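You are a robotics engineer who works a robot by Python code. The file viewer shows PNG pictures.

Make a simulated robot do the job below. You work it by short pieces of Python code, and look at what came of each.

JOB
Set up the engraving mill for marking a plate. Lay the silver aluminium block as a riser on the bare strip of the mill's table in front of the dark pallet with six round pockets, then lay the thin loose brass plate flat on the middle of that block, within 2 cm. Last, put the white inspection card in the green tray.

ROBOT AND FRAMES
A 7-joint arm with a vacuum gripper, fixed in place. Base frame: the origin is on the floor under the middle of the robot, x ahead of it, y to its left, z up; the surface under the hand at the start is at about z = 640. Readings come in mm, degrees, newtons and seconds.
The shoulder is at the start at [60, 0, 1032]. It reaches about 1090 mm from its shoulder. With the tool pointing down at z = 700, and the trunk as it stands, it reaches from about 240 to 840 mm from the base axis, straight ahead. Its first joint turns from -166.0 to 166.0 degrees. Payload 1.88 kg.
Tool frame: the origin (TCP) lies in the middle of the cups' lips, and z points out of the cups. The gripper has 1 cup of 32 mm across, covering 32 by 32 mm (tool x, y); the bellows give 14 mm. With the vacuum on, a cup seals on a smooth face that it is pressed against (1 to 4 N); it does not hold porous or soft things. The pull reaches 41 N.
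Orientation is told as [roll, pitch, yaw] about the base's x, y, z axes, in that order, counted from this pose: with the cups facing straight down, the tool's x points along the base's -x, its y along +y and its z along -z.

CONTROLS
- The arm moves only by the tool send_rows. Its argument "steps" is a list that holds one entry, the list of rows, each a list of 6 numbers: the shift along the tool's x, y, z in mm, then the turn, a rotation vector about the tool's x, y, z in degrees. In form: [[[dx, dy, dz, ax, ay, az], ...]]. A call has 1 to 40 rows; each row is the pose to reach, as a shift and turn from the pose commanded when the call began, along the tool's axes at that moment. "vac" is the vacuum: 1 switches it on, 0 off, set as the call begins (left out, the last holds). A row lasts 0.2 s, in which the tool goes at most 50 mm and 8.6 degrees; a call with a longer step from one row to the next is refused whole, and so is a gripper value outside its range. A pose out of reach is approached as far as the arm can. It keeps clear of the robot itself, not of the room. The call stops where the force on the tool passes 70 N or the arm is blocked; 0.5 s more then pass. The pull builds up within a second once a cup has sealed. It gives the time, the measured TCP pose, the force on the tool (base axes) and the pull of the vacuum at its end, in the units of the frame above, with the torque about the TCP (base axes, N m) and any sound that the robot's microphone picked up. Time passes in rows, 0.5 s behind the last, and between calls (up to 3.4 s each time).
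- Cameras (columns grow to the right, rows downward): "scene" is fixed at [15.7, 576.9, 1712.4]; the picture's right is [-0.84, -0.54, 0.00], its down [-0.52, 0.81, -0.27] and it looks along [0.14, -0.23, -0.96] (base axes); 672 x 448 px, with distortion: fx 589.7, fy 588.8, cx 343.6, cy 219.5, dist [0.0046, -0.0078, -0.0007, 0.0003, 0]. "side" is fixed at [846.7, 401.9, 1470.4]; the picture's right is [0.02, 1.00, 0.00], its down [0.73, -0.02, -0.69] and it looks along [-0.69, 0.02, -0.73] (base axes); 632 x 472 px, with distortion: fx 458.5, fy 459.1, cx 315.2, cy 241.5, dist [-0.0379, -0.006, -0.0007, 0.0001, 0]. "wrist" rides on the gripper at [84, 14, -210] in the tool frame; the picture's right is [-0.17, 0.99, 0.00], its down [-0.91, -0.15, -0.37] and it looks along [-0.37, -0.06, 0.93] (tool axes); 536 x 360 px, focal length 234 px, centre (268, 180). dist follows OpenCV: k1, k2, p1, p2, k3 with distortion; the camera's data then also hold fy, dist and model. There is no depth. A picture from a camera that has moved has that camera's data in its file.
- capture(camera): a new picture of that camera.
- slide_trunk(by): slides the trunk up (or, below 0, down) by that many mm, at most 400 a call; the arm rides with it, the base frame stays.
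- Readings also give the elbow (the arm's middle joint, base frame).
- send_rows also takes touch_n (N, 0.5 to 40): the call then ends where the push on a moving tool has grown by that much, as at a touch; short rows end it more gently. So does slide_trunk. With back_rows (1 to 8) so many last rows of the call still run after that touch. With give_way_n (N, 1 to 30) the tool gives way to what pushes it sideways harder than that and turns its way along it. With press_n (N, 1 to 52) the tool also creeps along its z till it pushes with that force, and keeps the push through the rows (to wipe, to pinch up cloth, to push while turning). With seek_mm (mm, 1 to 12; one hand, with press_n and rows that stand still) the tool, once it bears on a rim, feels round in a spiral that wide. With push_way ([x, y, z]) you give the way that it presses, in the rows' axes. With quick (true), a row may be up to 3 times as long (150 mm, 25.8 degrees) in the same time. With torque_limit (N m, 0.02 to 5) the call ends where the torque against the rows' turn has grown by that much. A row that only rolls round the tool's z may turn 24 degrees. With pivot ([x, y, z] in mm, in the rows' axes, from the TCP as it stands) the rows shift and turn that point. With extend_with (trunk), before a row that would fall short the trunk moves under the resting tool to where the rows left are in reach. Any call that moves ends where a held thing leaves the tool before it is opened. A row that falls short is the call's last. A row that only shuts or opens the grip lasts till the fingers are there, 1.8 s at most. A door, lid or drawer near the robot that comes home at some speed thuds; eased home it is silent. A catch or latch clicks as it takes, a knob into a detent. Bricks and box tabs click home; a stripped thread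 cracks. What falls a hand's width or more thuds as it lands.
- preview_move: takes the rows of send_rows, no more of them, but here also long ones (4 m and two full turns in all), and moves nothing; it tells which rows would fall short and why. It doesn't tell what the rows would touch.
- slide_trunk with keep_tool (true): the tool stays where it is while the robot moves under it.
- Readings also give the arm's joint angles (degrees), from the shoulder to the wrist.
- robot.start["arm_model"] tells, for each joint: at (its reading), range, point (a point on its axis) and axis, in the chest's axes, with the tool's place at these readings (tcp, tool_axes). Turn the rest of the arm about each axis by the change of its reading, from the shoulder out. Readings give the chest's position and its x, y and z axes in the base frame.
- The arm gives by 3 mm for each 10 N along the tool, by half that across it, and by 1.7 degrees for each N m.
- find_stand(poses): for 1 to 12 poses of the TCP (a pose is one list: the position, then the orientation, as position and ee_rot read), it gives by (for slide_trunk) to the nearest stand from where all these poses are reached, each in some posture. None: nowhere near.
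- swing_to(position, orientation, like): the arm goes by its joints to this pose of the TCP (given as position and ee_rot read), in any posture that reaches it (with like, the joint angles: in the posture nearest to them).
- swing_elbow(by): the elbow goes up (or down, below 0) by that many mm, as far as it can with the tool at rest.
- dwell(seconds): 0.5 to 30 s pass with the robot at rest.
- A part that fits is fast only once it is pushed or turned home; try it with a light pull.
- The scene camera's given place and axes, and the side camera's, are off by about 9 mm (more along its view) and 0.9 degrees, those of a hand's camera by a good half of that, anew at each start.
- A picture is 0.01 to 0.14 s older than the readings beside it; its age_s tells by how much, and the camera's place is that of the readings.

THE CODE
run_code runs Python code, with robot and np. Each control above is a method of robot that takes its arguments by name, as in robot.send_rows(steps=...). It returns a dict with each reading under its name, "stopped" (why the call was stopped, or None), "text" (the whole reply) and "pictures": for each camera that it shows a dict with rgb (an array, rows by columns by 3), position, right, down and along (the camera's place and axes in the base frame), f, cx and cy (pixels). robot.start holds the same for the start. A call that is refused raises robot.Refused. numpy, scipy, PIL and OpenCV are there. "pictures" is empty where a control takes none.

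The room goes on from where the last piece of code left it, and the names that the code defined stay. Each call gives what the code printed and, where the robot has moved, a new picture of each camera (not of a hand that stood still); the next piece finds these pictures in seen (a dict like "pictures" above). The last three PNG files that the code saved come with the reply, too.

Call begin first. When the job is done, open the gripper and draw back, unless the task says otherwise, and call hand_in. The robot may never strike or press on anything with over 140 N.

Request:
begin()

```text
The code runs in /workdir/runs/start0.
time_s: 0.0
position: [310.4, 460.0, 1038.1]
ee_rot: [-0.2, 0.0, 0.0]
force: [-0.6, -0.3, -0.4]
moment: [-0.01, 0.0, 0.03]
pull: 0.1
joint angles: [-61.4, 14.5, 1.6, 88.5, -26.6, 90.0, 34.9]
elbow: [127.4, 124.0, 1404.0]
trunk travel left (down, up): [-475.0, 115.0]
chest position: [0.1, 1.0, 1031.1]
chest axes: [[1.0, 0.0, 0.0], [0.0, 1.0, -0.0011], [0.0, 0.0011, 1.0]]
at 0 s; pictures: scene, wrist, side
```

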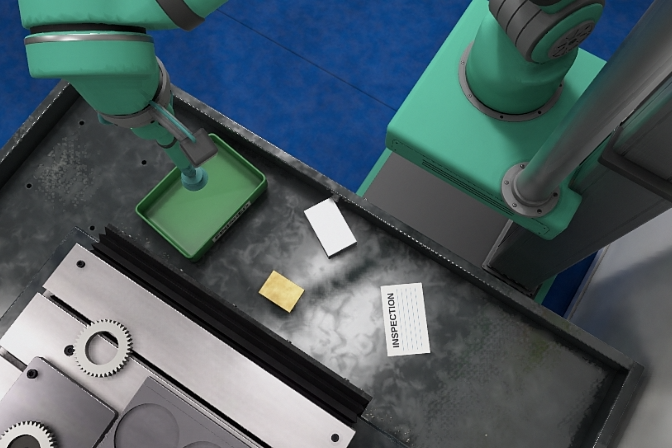

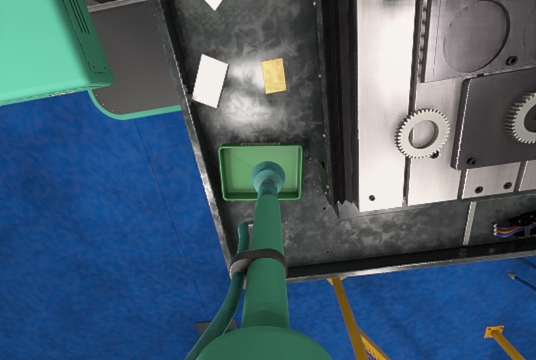

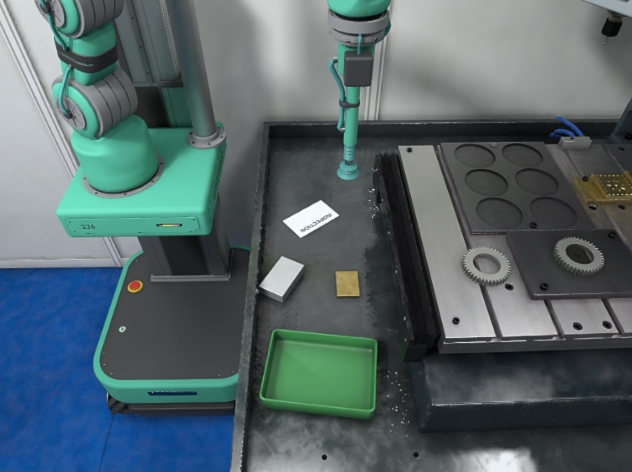

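```python
import cv2, json
from PIL import Image
S=robot.start
print(S.keys())
print(S['text'])
print(S['arm_model'])
for k,p in S['pictures'].items():
    print(k,{a:(b if a!='rgb' else b.shape) for a,b in p.items()})
    Image.fromarray(p['rgb']).resize((p['rgb'].shape[1]*2,p['rgb'].shape[0]*2),Image.LANCZOS).save(f'{k}0.png')
```

```text
dict_keys(['stopped', 'text', 'time_s', 'position', 'ee_rot', 'force', 'moment', 'pull', 'joint angles', 'elbow', 'trunk travel left (down, up)', 'chest position', 'chest axes', 'pictures', 'arm_model'])
time_s: 0.0
position: [310.4, 460.0, 1038.1]
ee_rot: [-0.2, 0.0, 0.0]
force: [-0.6, -0.3, -0.4]
moment: [-0.01, 0.0, 0.03]
pull: 0.1
joint angles: [-61.4, 14.5, 1.6, 88.5, -26.6, 90.0, 34.9]
elbow: [127.4, 124.0, 1404.0]
trunk travel left (down, up): [-475.0, 115.0]
chest position: [0.1, 1.0, 1031.1]
chest axes: [[1.0, 0.0, 0.0], [0.0, 1.0, -0.0011], [0.0, 0.0011, 1.0]]
{'at': [-61.43, 14.46, 1.59, 88.46, -26.56, 89.96, 34.87], 'range': [[-164.0, 164.0], [-84.0, 118.0], [-26.0, 95.0], [2.0, 147.0], [-164.0, 164.0], [-164.0, 164.0], [-172.0, 172.0]], 'point': [[60.0, -1.0, -172.4], [60.0, -1.2, 0.6], [83.6, 42.1, 192.6], [128.0, 123.4, 372.3], [189.4, 236.2, 380.0], [309.9, 457.4, 315.1], [309.9, 457.4, 245.1]], 'axis': [[0.0, 0.0011, -1.0], [-0.8782, 0.4782, 0.0005], [-0.8782, 0.4782, 0.0005], [-0.8782, 0.4782, 0.0005], [0.463, 0.8505, -0.2497], [-0.4951, 0.711, -0.4994], [0.0, 0.0011, -1.0]], 'slides': [False, False, False, False, False, False, False], 'tcp': [309.9, 457.7, 9.1], 'tool_axes': [[-1.0, 0.0, 0.0], [0.0, 1.0, 0.0011], [0.0, 0.0011, -1.0]]}
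scene {'position': array([  15.7,  576.9, 1712.4]), 'right': array([-0.8422, -0.5391,  0.    ]), 'down': array([-0.5194,  0.8115, -0.2677]), 'along': array([ 0.1443, -0.2255, -0.9635]), 'f': 589.7, 'cx': 343.6, 'cy': 219.5, 'fy': 588.8, 'dist': array([ 0.0046, -0.0078, -0.0007,  0.0003,  0.    ]), 'model': 'radial', 'age_s': 0.087, 'rgb': (448, 672, 3)}
wrist {'position': array([ 224.8,  474.7, 1249.6]), 'right': array([ 0.1656,  0.9862, -0.0013]), 'down': array([ 0.9149, -0.1532,  0.3736]), 'along': array([ 0.3683, -0.0631, -0.9276]), 'f': 234.3, 'cx': 268.0, 'cy': 180.0, 'age_s': 0.078, 'rgb': (360, 536, 3)}
side {'position': array([ 846.7,  401.9, 1470.4]), 'right': array([0.0228, 0.9997, 0.    ]), 'down': array([ 0.7263, -0.0166, -0.6872]), 'along': array([-0.687 ,  0.0157, -0.7265]), 'f': 458.5, 'cx': 315.2, 'cy': 241.5, 'fy': 459.1, 'dist': array([-0.0379, -0.006 , -0.0007,  0.0001,  0.    ]), 'model': 'radial', 'age_s': 0.078, 'rgb': (472, 632, 3)}
at 0 s; pictures: scene0.png, wrist0.png, side0.png
```

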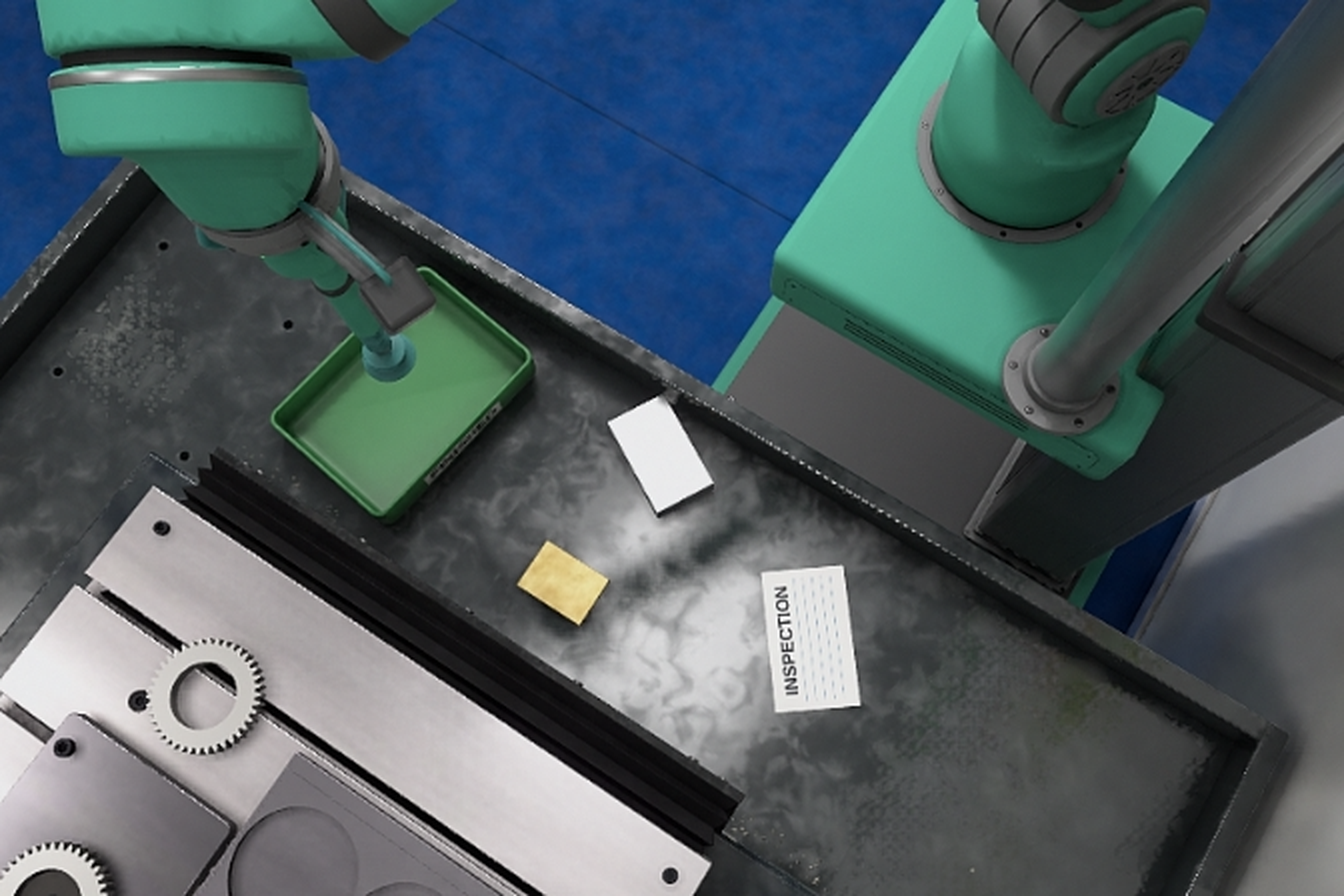

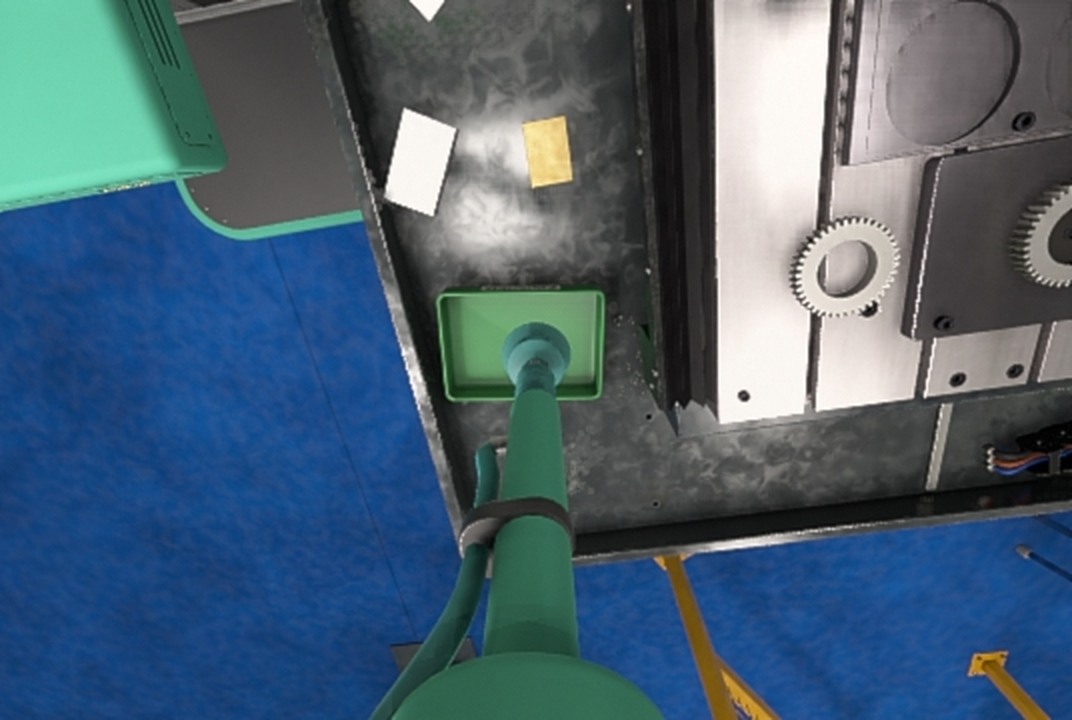

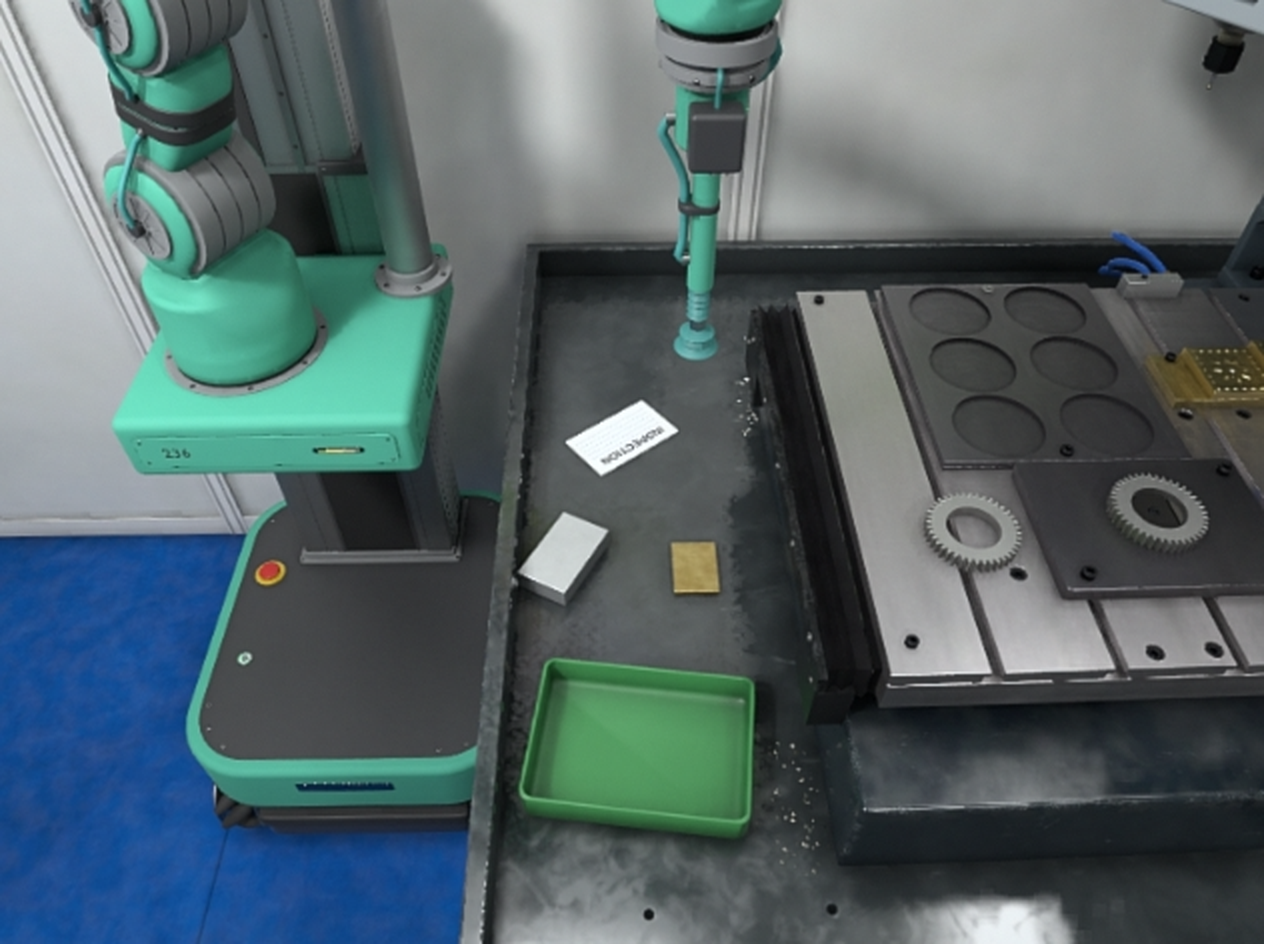

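```python
from scipy.spatial.transform import Rotation as Rot
def ray(p,u,v):
    K=np.array([[p['f'],0,p['cx']],[0,p.get('fy',p['f']),p['cy']],[0,0,1]])
    d=np.array(p.get('dist',np.zeros(5)),float)
    x,y=cv2.undistortPoints(np.array([[[u,v]]],float),K,d)[0,0]
    r=x*np.array(p['right'])+y*np.array(p['down'])+np.array(p['along'])
    return np.array(p['position'],float), r/np.linalg.norm(r)
def proj(p,P):
    K=np.array([[p['f'],0,p['cx']],[0,p.get('fy',p['f']),p['cy']],[0,0,1]])
    d=np.array(p.get('dist',np.zeros(5)),float)
    R=np.array([p['right'],p['down'],p['along']])
    Q=(np.atleast_2d(P)-p['position'])@R.T
    return cv2.projectPoints(Q.reshape(-1,1,3),np.zeros(3),np.zeros(3),K,d)[0].reshape(-1,2)
def onz(p,u,v,z):
    o,r=ray(p,u,v); return o+r*(z-o[2])/r[2]
def tri(obs):
    A=np.zeros((3,3));b=np.zeros(3);L=[]
    for p,u,v in obs:
        o,r=ray(p,u,v);M=np.eye(3)-np.outer(r,r);A+=M;b+=M@o;L.append((o,M))
    X=np.linalg.solve(A,b)
    return X,[float(np.linalg.norm(M@(X-o))) for o,M in L]
P0=S['pictures']
def h(a): return ((a[0]+.5)/2-.5,(a[1]+.5)/2-.5)
def T(name,sc=None,si=None,wr=None):
    obs=[(P0[k],*h(a)) for k,a in (('scene',sc),('side',si),('wrist',wr)) if a]
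    X,e=tri(obs);print(name,X.round(1),np.round(e,1));return X
np.set_printoptions(suppress=True,precision=2)
T('blk1',(660,396),(518,573),(384,199))
T('blk2',(714,484),(563,512),(405,108))
T('blk3',(658,513),(608,530),(457,127))
T('blk4',(608,422),(565,592),(433,215))
T('br1',(548,541),(674,593),(532,187))
T('br2',(609,580),(671,542),(523,123))
T('br3',(581,624),(716,542),(565,116))
T('br4',(517,583),(720,591),(573,180))
T('c1',(762,572),(603,474),(430,20))
T('c2',(843,565),(566,441))
T('c3',(861,706),(642,401))
T('c4',(776,712),(679,430))
T('bolt1',(161,527),(911,641),(743,396))
T('bolt2',(670,876),(819,299))
T('bolt3',(64,746),(1088,573),(943,323))
T('palletcorner',(298,753),(944,465),(848,163))
T('tblcorner',(153,486),(886,678),(718,421))
T('tblcorner2',(712,858),(796,293))
T('gear',(205,695),(972,527),(846,266))
T('tray1',(424,266),(519,803),(446,401))
T('tray2',(536,358),(547,660),(438,292))
T('tray3',(385,520),(755,678),(605,290))
T('tray4',(271,417),(750,824),(602,398))
T('cup',(388,360),(696,346),(537,352))
```

```text
blk1 [220.5 297.3 664.3] [12.6  6.4  7.1]
blk2 [132.1 344.5 664.1] [9.7 6.5 5.1]
blk3 [160.2 396.3 663.7] [8.2 5.6 4.6]
blk4 [247.3 348.2 664.1] [9.3 4.6 6. ]
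br1 [235.5 469.  641.6] [9.  5.5 6.3]
br2 [166.3 469.7 647.1] [8.3 6.1 5.1]
br3 [166.4 519.  646. ] [6.2 3.3 5.9]
br4 [236.2 518.6 645.2] [7.  4.  5.6]
c1 [ 52.7 389.1 645.3] [7.3 4.6 4.7]
c2 [ -8.8 344.1 645.3] [6.8 6.8]
c3 [-86.5 444.4 643.8] [6.2 6.2]
c4 [-25.8 490.3 646.5] [5.6 5.6]
bolt1 [442.7 637.1 852.8] [8.1 2.1 7.8]
bolt2 [-13.8 639.7 859.4] [4.3 4.3]
bolt3 [391.7 794.6 869.9] [6.2 2.1 6.8]
palletcorner [253.3 712.5 858.6] [4.8 3.3 5. ]
tblcorner [470.9 615.  845. ] [8.8 4.2 7. ]
tblcorner2 [-31.7 615.6 855.3] [3.4 3.4]
gear [332.7 715.5 862. ] [5.5 2.8 5.6]
tray1 [485.8 311.3 669.4] [13.6  2.9 11.2]
tray2 [337.7 333.3 671.6] [10.1  5.2  6.3]
tray3 [365.7 538.4 675.1] [8.1 2.4 8.2]
tray4 [513.1 517.3 675. ] [9.  2.  8.6]
cup [ 299.5  466.5 1039.5] [8.9 3.2 6.5]
at 0 s; pictures: none, as the robot has not moved
```

```python
R0=np.diag([-1.,1,-1])
def Rof(rpy): return Rot.from_euler('xyz',rpy,degrees=True).as_matrix()@R0
last=S
cmd={'p':np.array(S['position'],float),'R':Rof(S['ee_rot'])}
def show(r):
    print({k:r[k] for k in ('stopped','time_s','position','ee_rot','force','moment','pull','joint angles','elbow') if k in r})
    for k in r:
        if 'sound' in k: print(k,r[k])
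def rows_to(p,rpy,step=30,astep=6,p0=None,R_0=None):
    p0=cmd['p'] if p0 is None else p0; Ra=cmd['R'] if R_0 is None else R_0
    Rb=Rof(rpy); d=Ra.T@(np.array(p,float)-p0); w=Rot.from_matrix(Ra.T@Rb).as_rotvec(degrees=True)
    n=int(max(1,np.ceil(np.linalg.norm(d)/step),np.ceil(np.linalg.norm(w)/astep)))
    if n>2:
        n=min(40,int(np.ceil(n*1.55)))
        s=[(1-np.cos(np.pi*(i+1)/n))/2 for i in range(n)]
    else: s=[(i+1)/n for i in range(n)]
    return [[*map(float,d*t),*map(float,w*t)] for t in s]
def sync(r):
    cmd['p']=np.array(r['position'],float);cmd['R']=Rof(r['ee_rot'])
def go(p,rpy,step=30,astep=6,lin=False,**kw):
    global last
    rows=rows_to(p,rpy,step,astep)
    if lin:
        e=np.array(rows[-1]);n=int(min(40,max(1,np.ceil(np.linalg.norm(e[:3])/step))));rows=[list(map(float,e*(i+1)/n)) for i in range(n)]
    r=robot.send_rows(steps=[rows],**kw);last=r;sync(r);show(r);return r
def prev(p,rpy):
    r=robot.preview_move(steps=[rows_to(p,rpy)]);print(r['text'])
views=[]
def snap(name=None,cams=('wrist','scene','side')):
    d={}
    for c in cams:
        r=robot.capture(camera=c); d[c]=r['pictures'][c]
    d['pos']=np.array(r.get('position',last['position']));d['rpy']=np.array(r.get('ee_rot',last['ee_rot']));views.append(d)
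    return d
def big(p,name,box=None,k=2):
    im=Image.fromarray(p['rgb'])
    if box: im=im.crop(box)
    im.resize((im.width*k,im.height*k),Image.LANCZOS).save(name)
views.append({**P0,'pos':np.array(S['position']),'rpy':np.array(S['ee_rot'])})
prev([260,420,820],[0,0,0])
r=go([260,420,820],[0,0,0]);print(r['text'])
v=snap();big(v['wrist'],'w.png')
```

```text
every row is in reach
{'stopped': None, 'time_s': 3.6, 'position': [261.1, 419.9, 820.8], 'ee_rot': [-0.2, 0.0, 0.0], 'force': [-0.6, -0.1, 0.0], 'moment': [0.02, -0.01, 0.0], 'pull': 0.1, 'joint angles': [-64.5, 11.6, 18.2, 106.7, -13.4, 50.8, 51.2], 'elbow': [134.8, 157.6, 1377.8]}
time_s: 3.6
position: [261.1, 419.9, 820.8]
ee_rot: [-0.2, 0.0, 0.0]
force: [-0.6, -0.1, 0.0]
moment: [0.02, -0.01, 0.0]
pull: 0.1
joint angles: [-64.5, 11.6, 18.2, 106.7, -13.4, 50.8, 51.2]
elbow: [134.8, 157.6, 1377.8]
joints allow a turn about the tool's z of: [120.0, -220.0]
trunk travel left (down, up): [-475.0, 115.0]
chest position: [0.1, 0.9, 1031.1]
chest axes: [[1.0, 0.0, 0.0], [0.0, 1.0, -0.0011], [0.0, 0.0011, 1.0]]
at 4 s; pictures: scene, wrist, side, w.png
```

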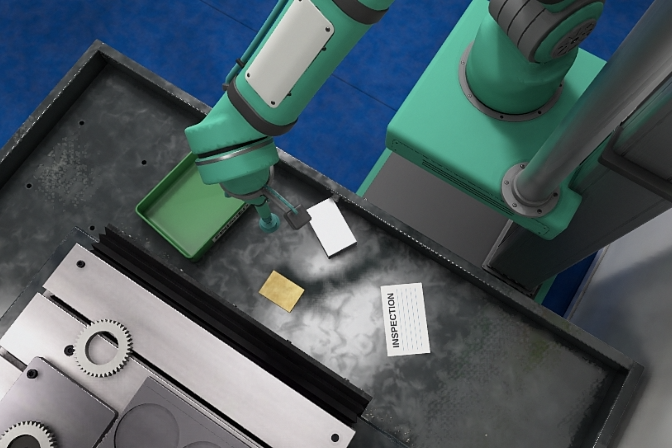

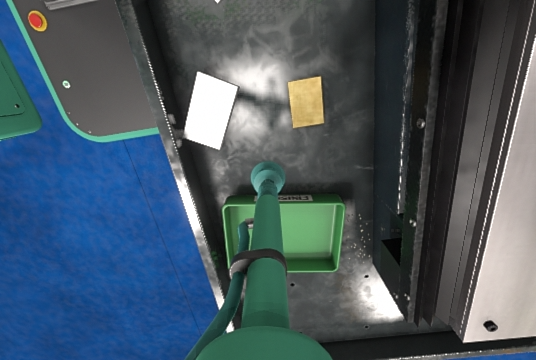

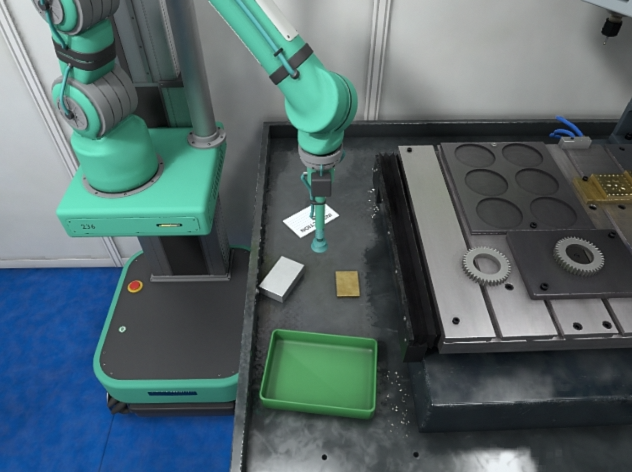

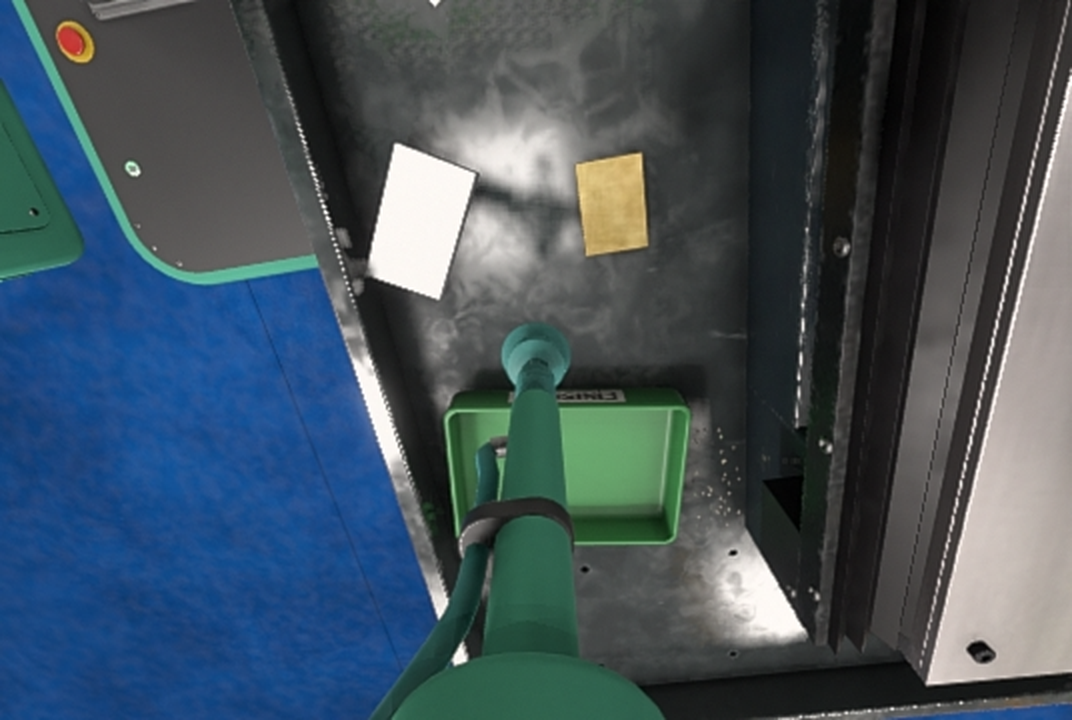

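```python
go([130,420,800],[0,0,0]);v=snap();big(v['wrist'],'w1.png')
go([60,420,800],[0,0,-70]);v=snap();big(v['wrist'],'w2.png')
go([160,400,800],[0,0,70]);v=snap();big(v['wrist'],'w3.png')
```

```text
{'stopped': None, 'time_s': 5.6, 'position': [129.6, 420.2, 800.8], 'ee_rot': [0.2, 0.1, 0.0], 'force': [0.1, -0.3, -0.3], 'moment': [-0.01, 0.01, 0.01], 'pull': 0.0, 'joint angles': [-80.6, 7.0, 22.2, 112.4, -11.4, 44.5, 68.9], 'elbow': [85.3, 154.0, 1383.4]}
{'stopped': None, 'time_s': 9.9, 'position': [59.0, 420.0, 799.0], 'ee_rot': [0.1, 0.2, -69.9], 'force': [-0.6, 0.1, 0.6], 'moment': [0.02, -0.03, 0.0], 'pull': 0.0, 'joint angles': [-90.1, 4.3, 25.8, 111.3, -11.6, 44.6, 148.5], 'elbow': [60.5, 148.6, 1383.5]}
{'stopped': None, 'time_s': 17.7, 'position': [159.7, 400.1, 800.2], 'ee_rot': [-0.2, 0.0, 69.6], 'force': [0.4, 0.1, 0.3], 'moment': [-0.03, -0.02, 0.0], 'pull': 0.0, 'joint angles': [-76.0, 5.9, 22.6, 114.4, -11.4, 43.3, -4.7], 'elbow': [96.1, 144.0, 1389.3]}
at 18 s; pictures: scene, wrist, side, w1.png, w2.png, w3.png
```

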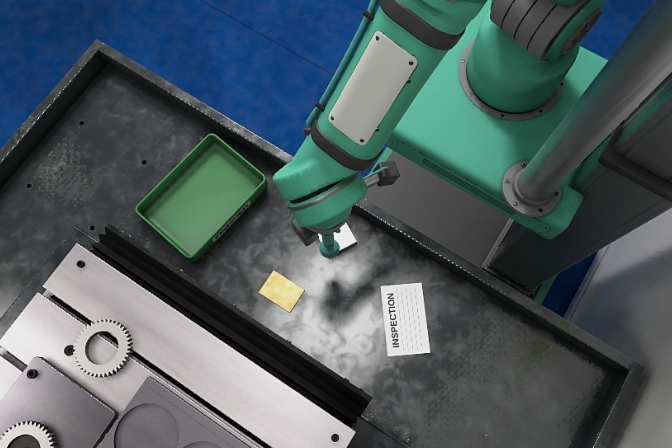

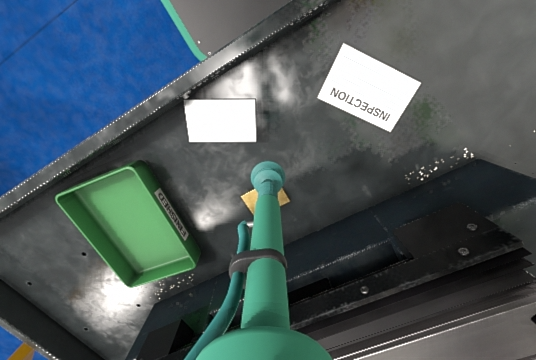

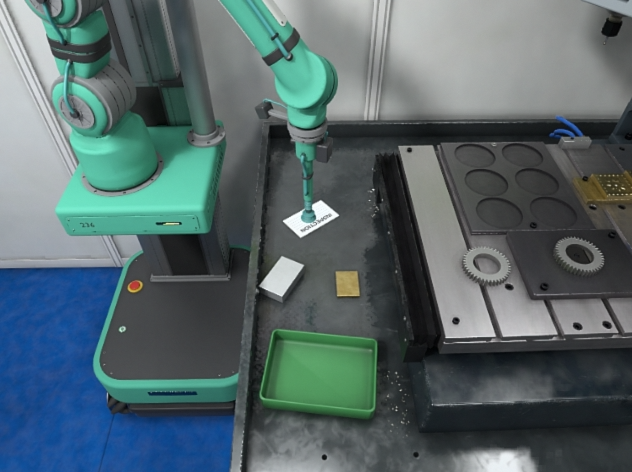

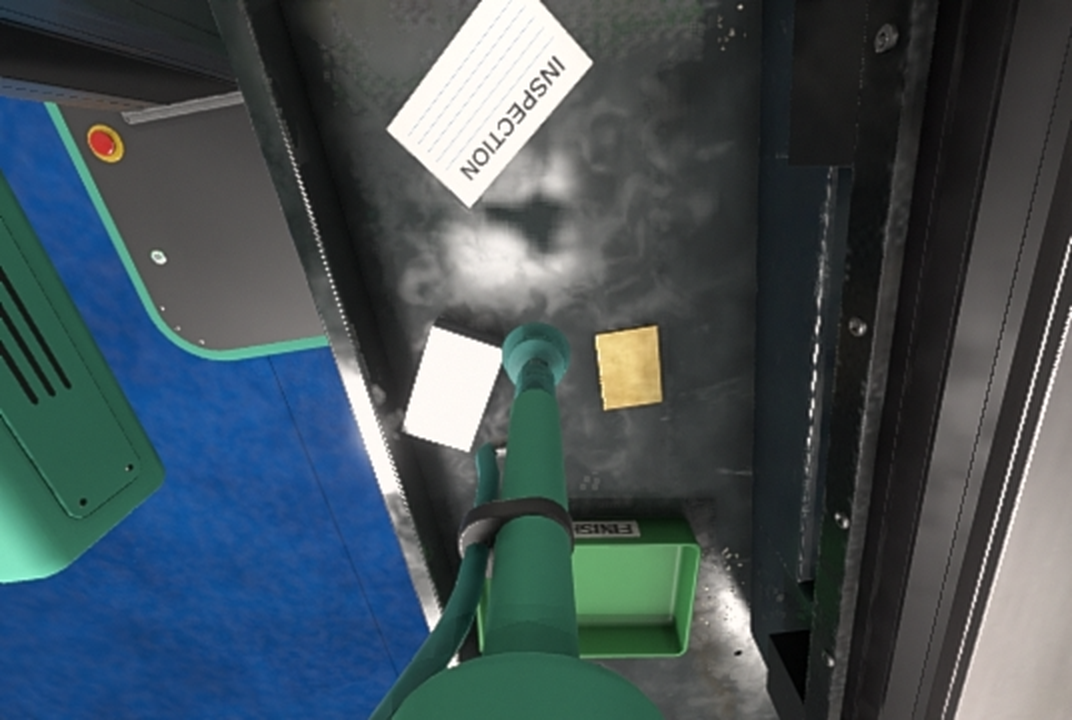

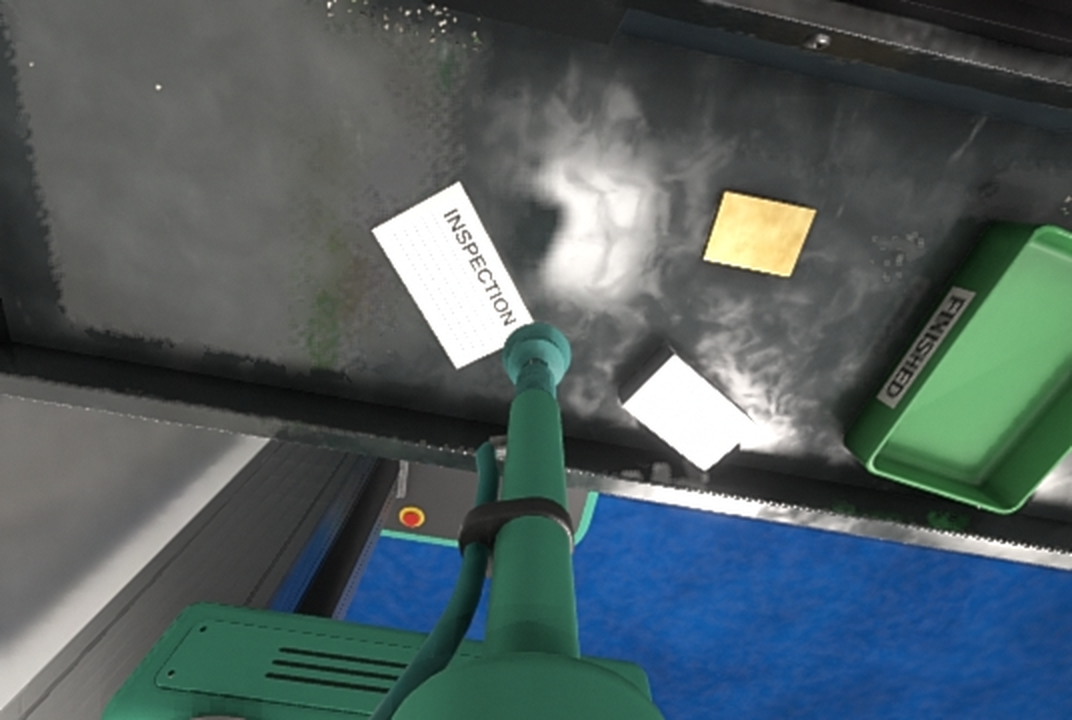

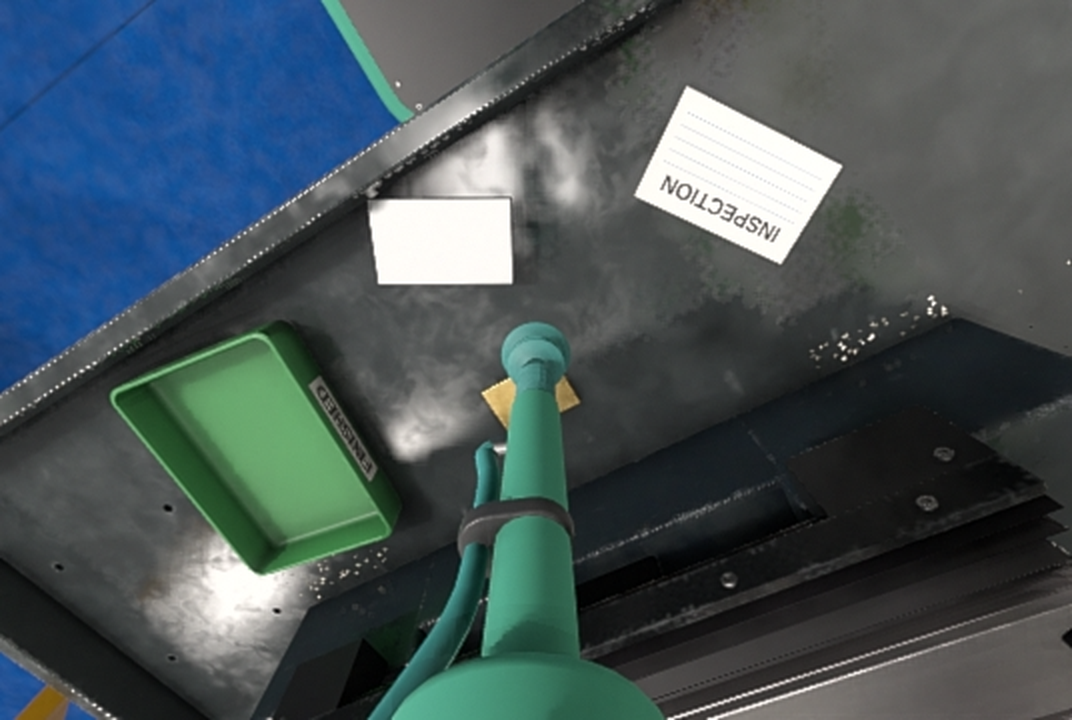

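```python
go([160,450,1020],[0,0,80]);v=snap();big(v['wrist'],'w1.png')
prev([160,500,1050],[35,0,80])
Rt=Rot.from_euler('x',35,degrees=True).as_matrix()@Rof([0,0,90])
rpy=Rot.from_matrix(Rt@R0.T).as_euler('xyz',degrees=True);print(rpy, Rt[:,2])
prev([160,540,1080],rpy)
```

```text
{'stopped': None, 'time_s': 20.6, 'position': [159.2, 450.6, 1021.0], 'ee_rot': [0.1, 0.0, 80.3], 'force': [-0.6, -0.3, 0.4], 'moment': [-0.03, -0.02, 0.04], 'pull': 0.0, 'joint angles': [-77.3, 3.6, 6.8, 99.7, -23.6, 82.7, -26.8], 'elbow': [78.7, 86.0, 1423.2]}
every row is in reach
[  0. -35.  90.] [ 0.    0.57 -0.82]
every row is in reach
at 21 s; pictures: scene, wrist, side, w1.png
```

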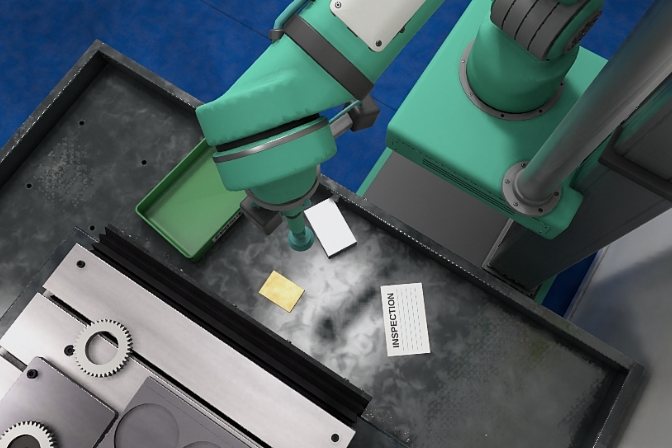

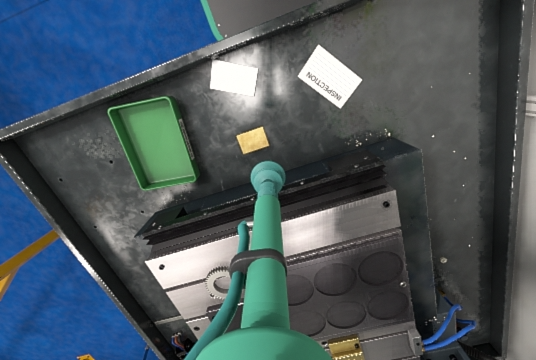

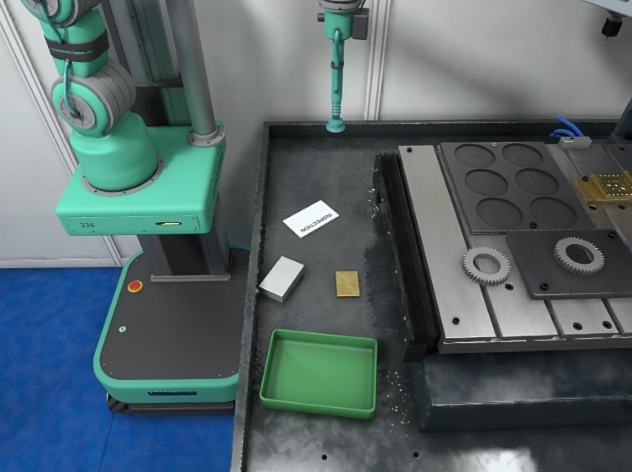

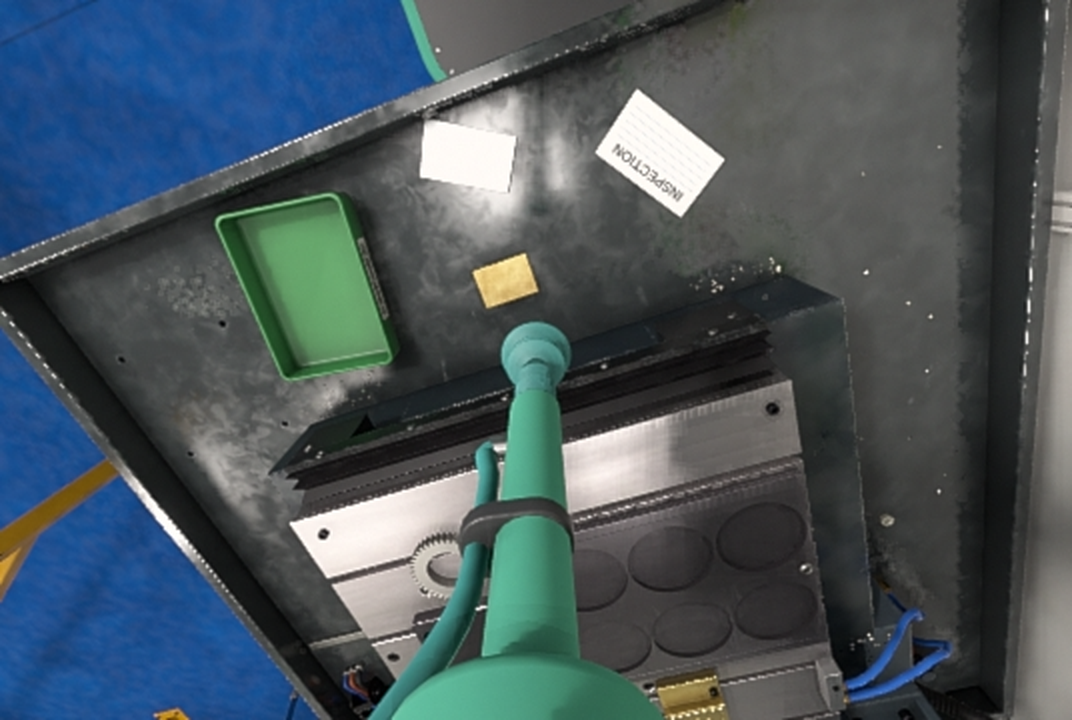

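```python
go([220,500,1030],[0,0,0])
print(Rof([45,0,0])[:,2])
prev([220,600,1100],[45,0,0])
go([220,600,1100],[45,0,0]);v=snap();big(v['wrist'],'w1.png')
```

```text
{'stopped': None, 'time_s': 25.2, 'position': [222.0, 499.9, 1029.5], 'ee_rot': [-0.1, 0.2, 0.1], 'force': [-0.7, -0.2, -0.2], 'moment': [0.01, -0.04, 0.04], 'pull': 0.1, 'joint angles': [-72.0, 12.3, 7.1, 86.6, -25.7, 88.2, 45.9], 'elbow': [102.8, 137.2, 1405.3]}
[ 0.    0.71 -0.71]
every row is in reach
{'stopped': None, 'time_s': 28.1, 'position': [219.9, 598.6, 1100.4], 'ee_rot': [44.9, -0.1, -0.2], 'force': [-0.2, 0.3, -0.9], 'moment': [0.01, 0.02, -0.01], 'pull': 0.1, 'joint angles': [-67.5, -8.0, 17.3, 102.2, 23.8, 34.6, 35.8], 'elbow': [75.8, 40.1, 1421.5]}
at 28 s; pictures: scene, wrist, side, w1.png
```

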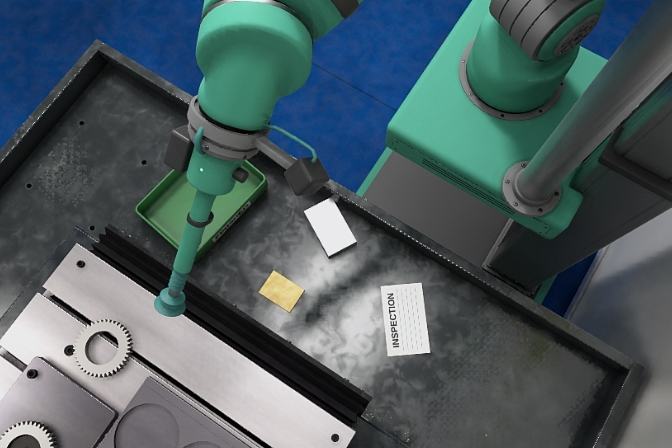

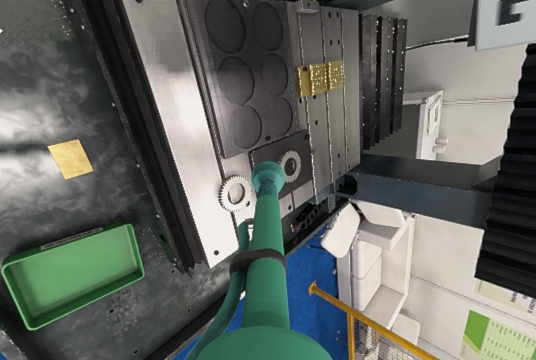

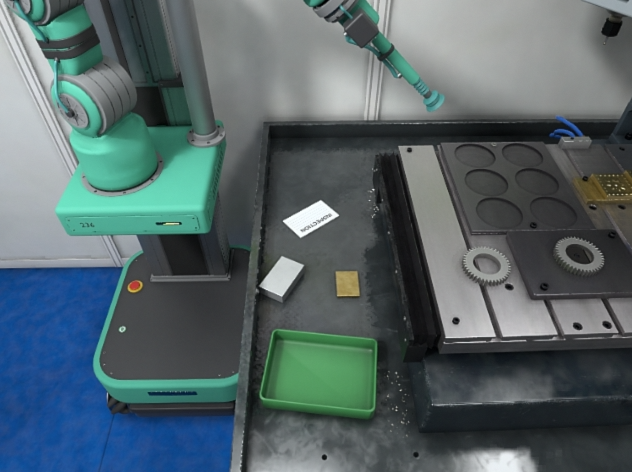

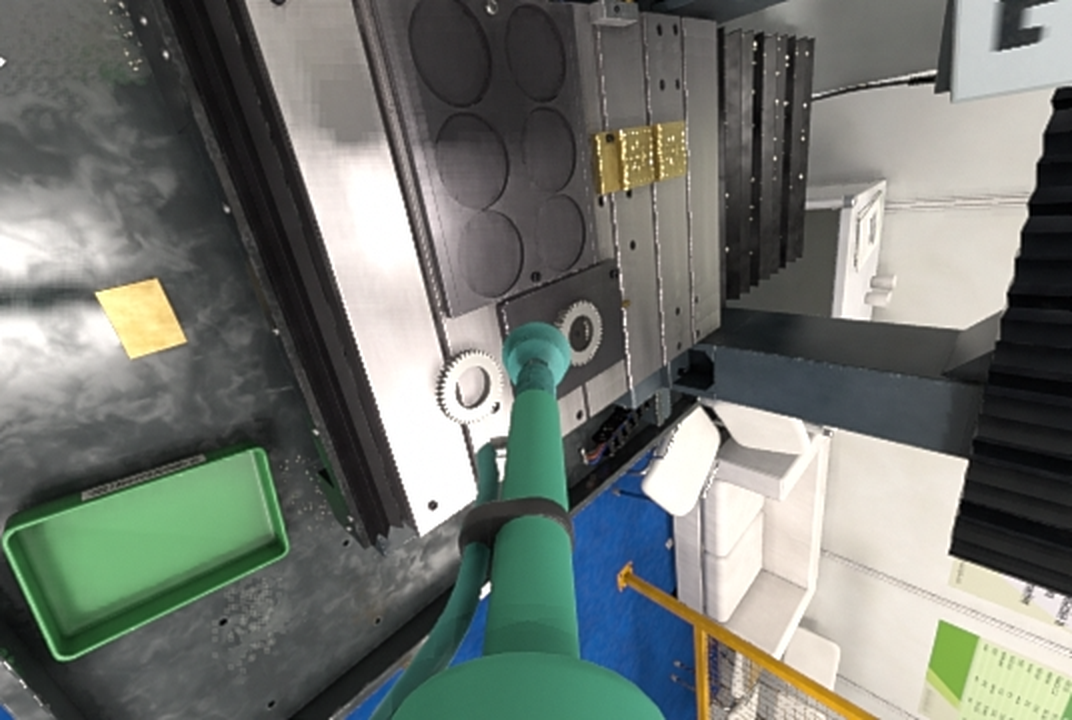

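```python
W=views[-1]['wrist']
for y in (750,800,850,900,950,1000):
    o,r=ray(W,476,49); a=o+r*(y-o[1])/r[1]
    print(y,a,proj(P0['side'],a))
go([200,520,1000],[0,0,0]);v=snap();big(v['wrist'],'w1.png')
print(len(views))
```

```text
750 [ 135.29  750.   1224.55] [[536.69   5.04]]
800 [ 135.62  800.   1218.61] [[567.49   9.72]]
850 [ 135.95  850.   1212.66] [[597.51  14.42]]
900 [ 136.28  900.   1206.72] [[626.75  19.15]]
950 [ 136.6   950.   1200.78] [[655.15  23.89]]
1000 [ 136.93 1000.   1194.84] [[682.69  28.65]]
{'stopped': None, 'time_s': 31.0, 'position': [198.9, 520.8, 998.9], 'ee_rot': [0.4, 0.1, -0.2], 'force': [0.4, -0.7, 0.7], 'moment': [0.01, 0.02, 0.03], 'pull': 0.1, 'joint angles': [-74.9, 14.0, 9.0, 86.4, -23.9, 83.2, 51.0], 'elbow': [102.7, 158.2, 1397.0]}
8
at 31 s; pictures: scene, wrist, side, w1.png
```

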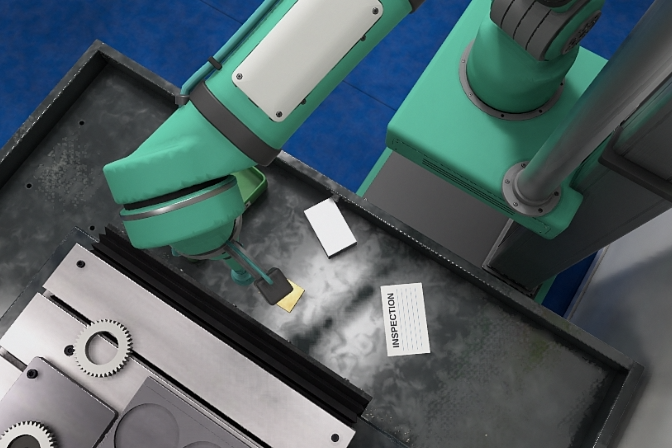

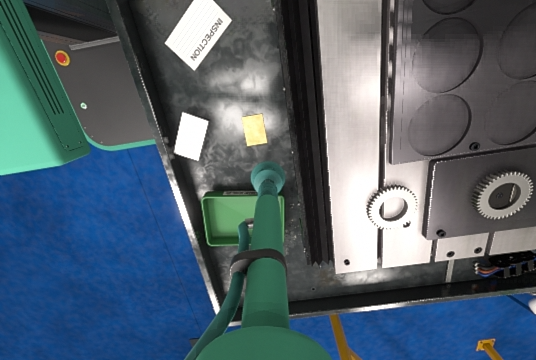

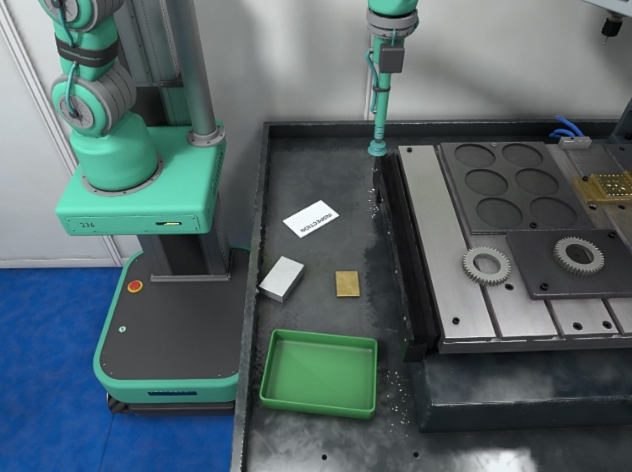

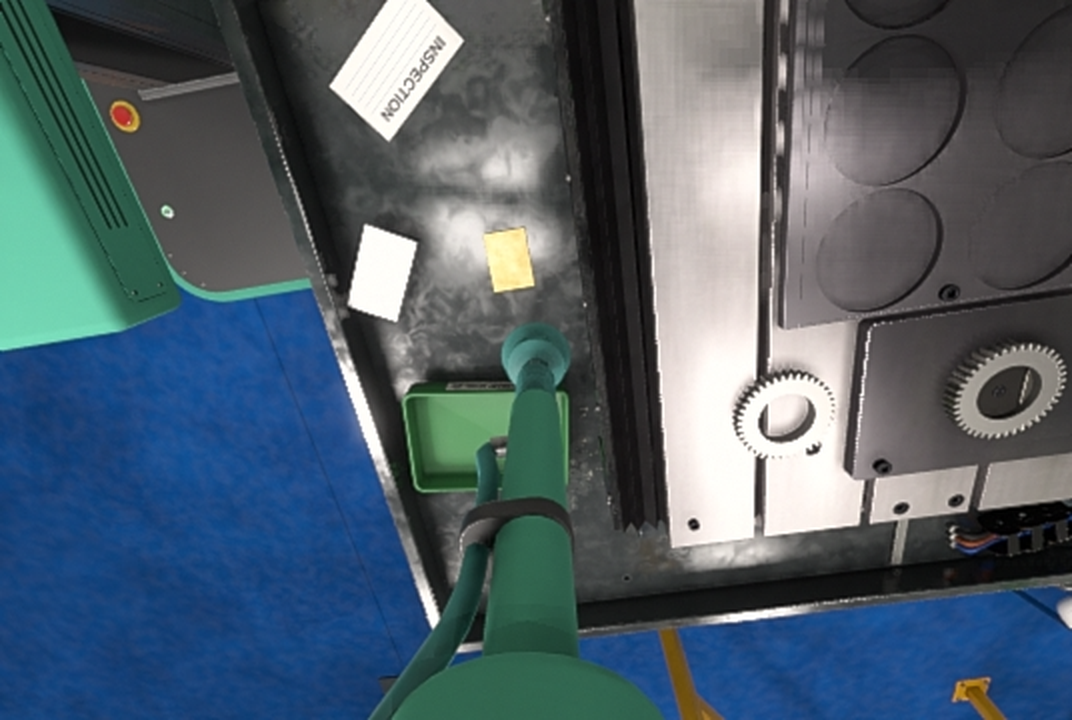

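```python
from scipy.optimize import least_squares
O=[]
def add(vi,cam,**pts):
    for k,a in pts.items(): O.append((vi,cam,k,np.array(h(a))))
add(0,'scene',b1=(660,396),b2=(714,484),b3=(658,513),b4=(608,422),r1=(548,541),r2=(609,580),r3=(581,624),r4=(517,583),c1=(762,572),c2=(843,565),c3=(861,706),c4=(776,712),bolt1=(161,527),bolt2=(670,876),bolt3=(64,746),pal=(298,753),t1=(153,486),t2=(712,858))
add(0,'side',b1=(518,573),b2=(563,512),b3=(608,530),b4=(565,592),r1=(674,593),r2=(671,542),r3=(716,542),r4=(720,591),c1=(603,474),c2=(566,441),c3=(642,401),c4=(679,430),bolt1=(911,641),bolt2=(819,299),bolt3=(1088,573),pal=(944,465),t1=(886,678),t2=(796,293))
add(0,'wrist',b1=(384,199),b2=(405,108),b3=(457,127),b4=(433,215),r1=(532,187),r2=(523,123),r3=(565,116),r4=(573,180),c1=(430,20),bolt1=(743,396),bolt3=(943,323),pal=(848,163),t1=(718,421))
add(1,'wrist',b2=(395,143),b3=(477,173),b4=(439,299),r2=(576,164),r3=(642,152),r4=(649,246),r1=(587,256),c1=(435,6),bolt1=(981,652))
add(2,'wrist',b2=(434,325),b4=(469,451),b1=(403,429),r2=(595,335),r3=(657,325),r4=(662,402),r1=(604,410),c1=(470,208),c2=(387,129),c4=(593,63))
add(3,'wrist',c4=(460,181),c3=(372,230),c2=(458,368),r3=(724,191),r4=(816,208),r1=(791,277),r2=(703,260),b3=(672,352),b2=(621,404),b1=(706,471))
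add(4,'wrist',b1=(368,199),b2=(511,198),b3=(512,283),b4=(378,284),c2=(687,86),c3=(843,164),c4=(780,264),c1=(635,196))
add(5,'wrist',b1=(425,120),b2=(516,135),b3=(508,192),b4=(419,177),c2=(638,89),c3=(724,160),c4=(681,217),c1=(596,152),r1=(472,270),r2=(526,253),r3=(538,291),r4=(486,308),bolt1=(323,534),bolt2=(772,408),t1=(291,522),t2=(790,380))
add(6,'wrist',r2=(96,292),r3=(157,278),r4=(187,342),r1=(131,359),bolt1=(432,505),pal=(452,316))
add(7,'wrist',b2=(366,224),b3=(417,241),b4=(395,321),b1=(348,305),r2=(484,233),r3=(525,227),r4=(535,287),r1=(495,292),c1=(389,140),c2=(330,86),c4=(464,41),bolt1=(693,524),bolt3=(881,466),pal=(786,326),t1=(672,547))
names=sorted({o[2] for o in O})
X0=np.array([tri([(views[vi][c],*uv) for vi,c,k,uv in O if k==n])[0] for n in names])
def corr(p,d):
    R=np.array([p['right'],p['down'],p['along']]).T
    U,_,Vt=np.linalg.svd(R);R=U@Vt
    q=dict(p);q['position']=np.array(p['position'])+R@d[:3]
    Rn=R@Rot.from_rotvec(d[3:],degrees=True).as_matrix()
    q['right'],q['down'],q['along']=Rn.T
    return q
ci={'scene':0,'side':1,'wrist':2}
def res(x):
    D=x[:18].reshape(3,6);X=x[18:].reshape(-1,3);out=[]
    for vi,c,k,uv in O:
        out+=list((proj(corr(views[vi][c],D[ci[c]]),X[names.index(k)])[0]-uv)/0.6)
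    out+=list((proj(corr(views[0]['wrist'],D[2]),views[0]['pos'])[0]-np.array(h((536.5,356.5))))/1.0)
    out+=list((D/np.array([[7]*3+[.7]*3,[7]*3+[.7]*3,[4]*3+[.4]*3])).ravel())
    return np.array(out)
sol=least_squares(res,np.r_[np.zeros(18),X0.ravel()],loss='soft_l1')
D=sol.x[:18].reshape(3,6);PX=dict(zip(names,sol.x[18:].reshape(-1,3)))
print(D, np.sqrt(np.mean(res(sol.x)**2)))
for k in names: print(k,PX[k])
def C(p,c): return corr(p,D[ci[c]])
for g in 'brc':
    Q=np.array([PX[g+str(i)] for i in (1,2,3,4)]);print(g,Q.mean(0),[ (round(np.linalg.norm(Q[i]-Q[(i+1)%4]),1), round(np.degrees(np.arctan2(*(Q[i]-Q[(i+1)%4])[1::-1])),1)) for i in range(4)])
```

```text
[[ 7.6   2.86 -5.91  1.31 -0.59  0.11]
 [ 1.6   2.58 -3.58 -0.55 -0.26 -0.09]
 [-0.02  0.05  4.61 -0.68 -0.15 -0.58]] 0.8189000155565634
b1 [232.95 288.45 662.58]
b2 [145.23 336.01 661.88]
b3 [173.49 388.07 661.54]
b4 [260.87 339.96 665.27]
bolt1 [452.87 631.84 852.49]
bolt2 [ -3.95 632.08 850.78]
bolt3 [400.49 789.55 867.67]
c1 [ 66.39 380.03 643.73]
c2 [  5.99 333.64 642.17]
c3 [-72.83 433.99 640.47]
c4 [-10.64 480.57 642.52]
pal [262.17 706.41 856.05]
r1 [249.2  460.92 644.31]
r2 [179.08 461.14 645.62]
r3 [179.01 510.58 644.93]
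r4 [248.9  510.89 644.89]
t1 [482.01 610.35 846.41]
t2 [-22.05 607.5  850.04]
b [203.13 338.12 662.82] [(np.float64(99.8), np.float64(-28.5)), (np.float64(59.2), np.float64(-118.5)), (np.float64(99.8), np.float64(151.2)), (np.float64(58.7), np.float64(61.5))]
r [214.04 485.88 644.94] [(np.float64(70.1), np.float64(-0.2)), (np.float64(49.5), np.float64(-89.9)), (np.float64(69.9), np.float64(-179.8)), (np.float64(50.0), np.float64(90.3))]
c [ -2.77 407.06 642.22] [(np.float64(76.2), np.float64(37.5)), (np.float64(127.6), np.float64(-51.9)), (np.float64(77.7), np.float64(-143.2)), (np.float64(126.7), np.float64(127.5))]
at 31 s; pictures: none, as the robot has not moved
```

```python
def ortho(p,z,x0,x1,y0,y1,s=2,grid=50):
    xs=np.arange(x0,x1,1/s);ys=np.arange(y1,y0,-1/s)
    X,Y=np.meshgrid(xs,ys);Q=np.c_[X.ravel(),Y.ravel(),np.full(X.size,z)]
    R=np.array([p['right'],p['down'],p['along']]);q=(Q-p['position'])@R.T
    a=q[:,0]/q[:,2];b=q[:,1]/q[:,2];k1,k2,p1,p2,k3=p.get('dist',np.zeros(5));r2=a*a+b*b;g=1+k1*r2+k2*r2*r2
    u=p['f']*(a*g+2*p1*a*b+p2*(r2+2*a*a))+p['cx'];v=p.get('fy',p['f'])*(b*g+p1*(r2+2*b*b)+2*p2*a*b)+p['cy']
    im=cv2.remap(p['rgb'],u.reshape(X.shape).astype('f4'),v.reshape(X.shape).astype('f4'),cv2.INTER_CUBIC)
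    if grid:
      for x in range(int(np.ceil(x0/grid)*grid),int(x1),grid):
        for y in range(int(np.ceil(y0/grid)*grid),int(y1),grid):
            cv2.drawMarker(im,(int((x-x0)*s),int((y1-y)*s)),(255,0,0),cv2.MARKER_CROSS,7,1)
        cv2.putText(im,str(x),(int((x-x0)*s),12),0,.4,(255,255,0),1)
      for y in range(int(np.ceil(y0/grid)*grid),int(y1),grid): cv2.putText(im,str(y),(0,int((y1-y)*s)),0,.4,(255,255,0),1)
    return im
ims=[ortho(C(views[i][c],c),850,-60,510,570,770) for i,c in ((7,'wrist'),(0,'scene'),(0,'side'))]
Image.fromarray(np.vstack(ims)).save('o.png')
```

```text
at 31 s; pictures: o.png
```

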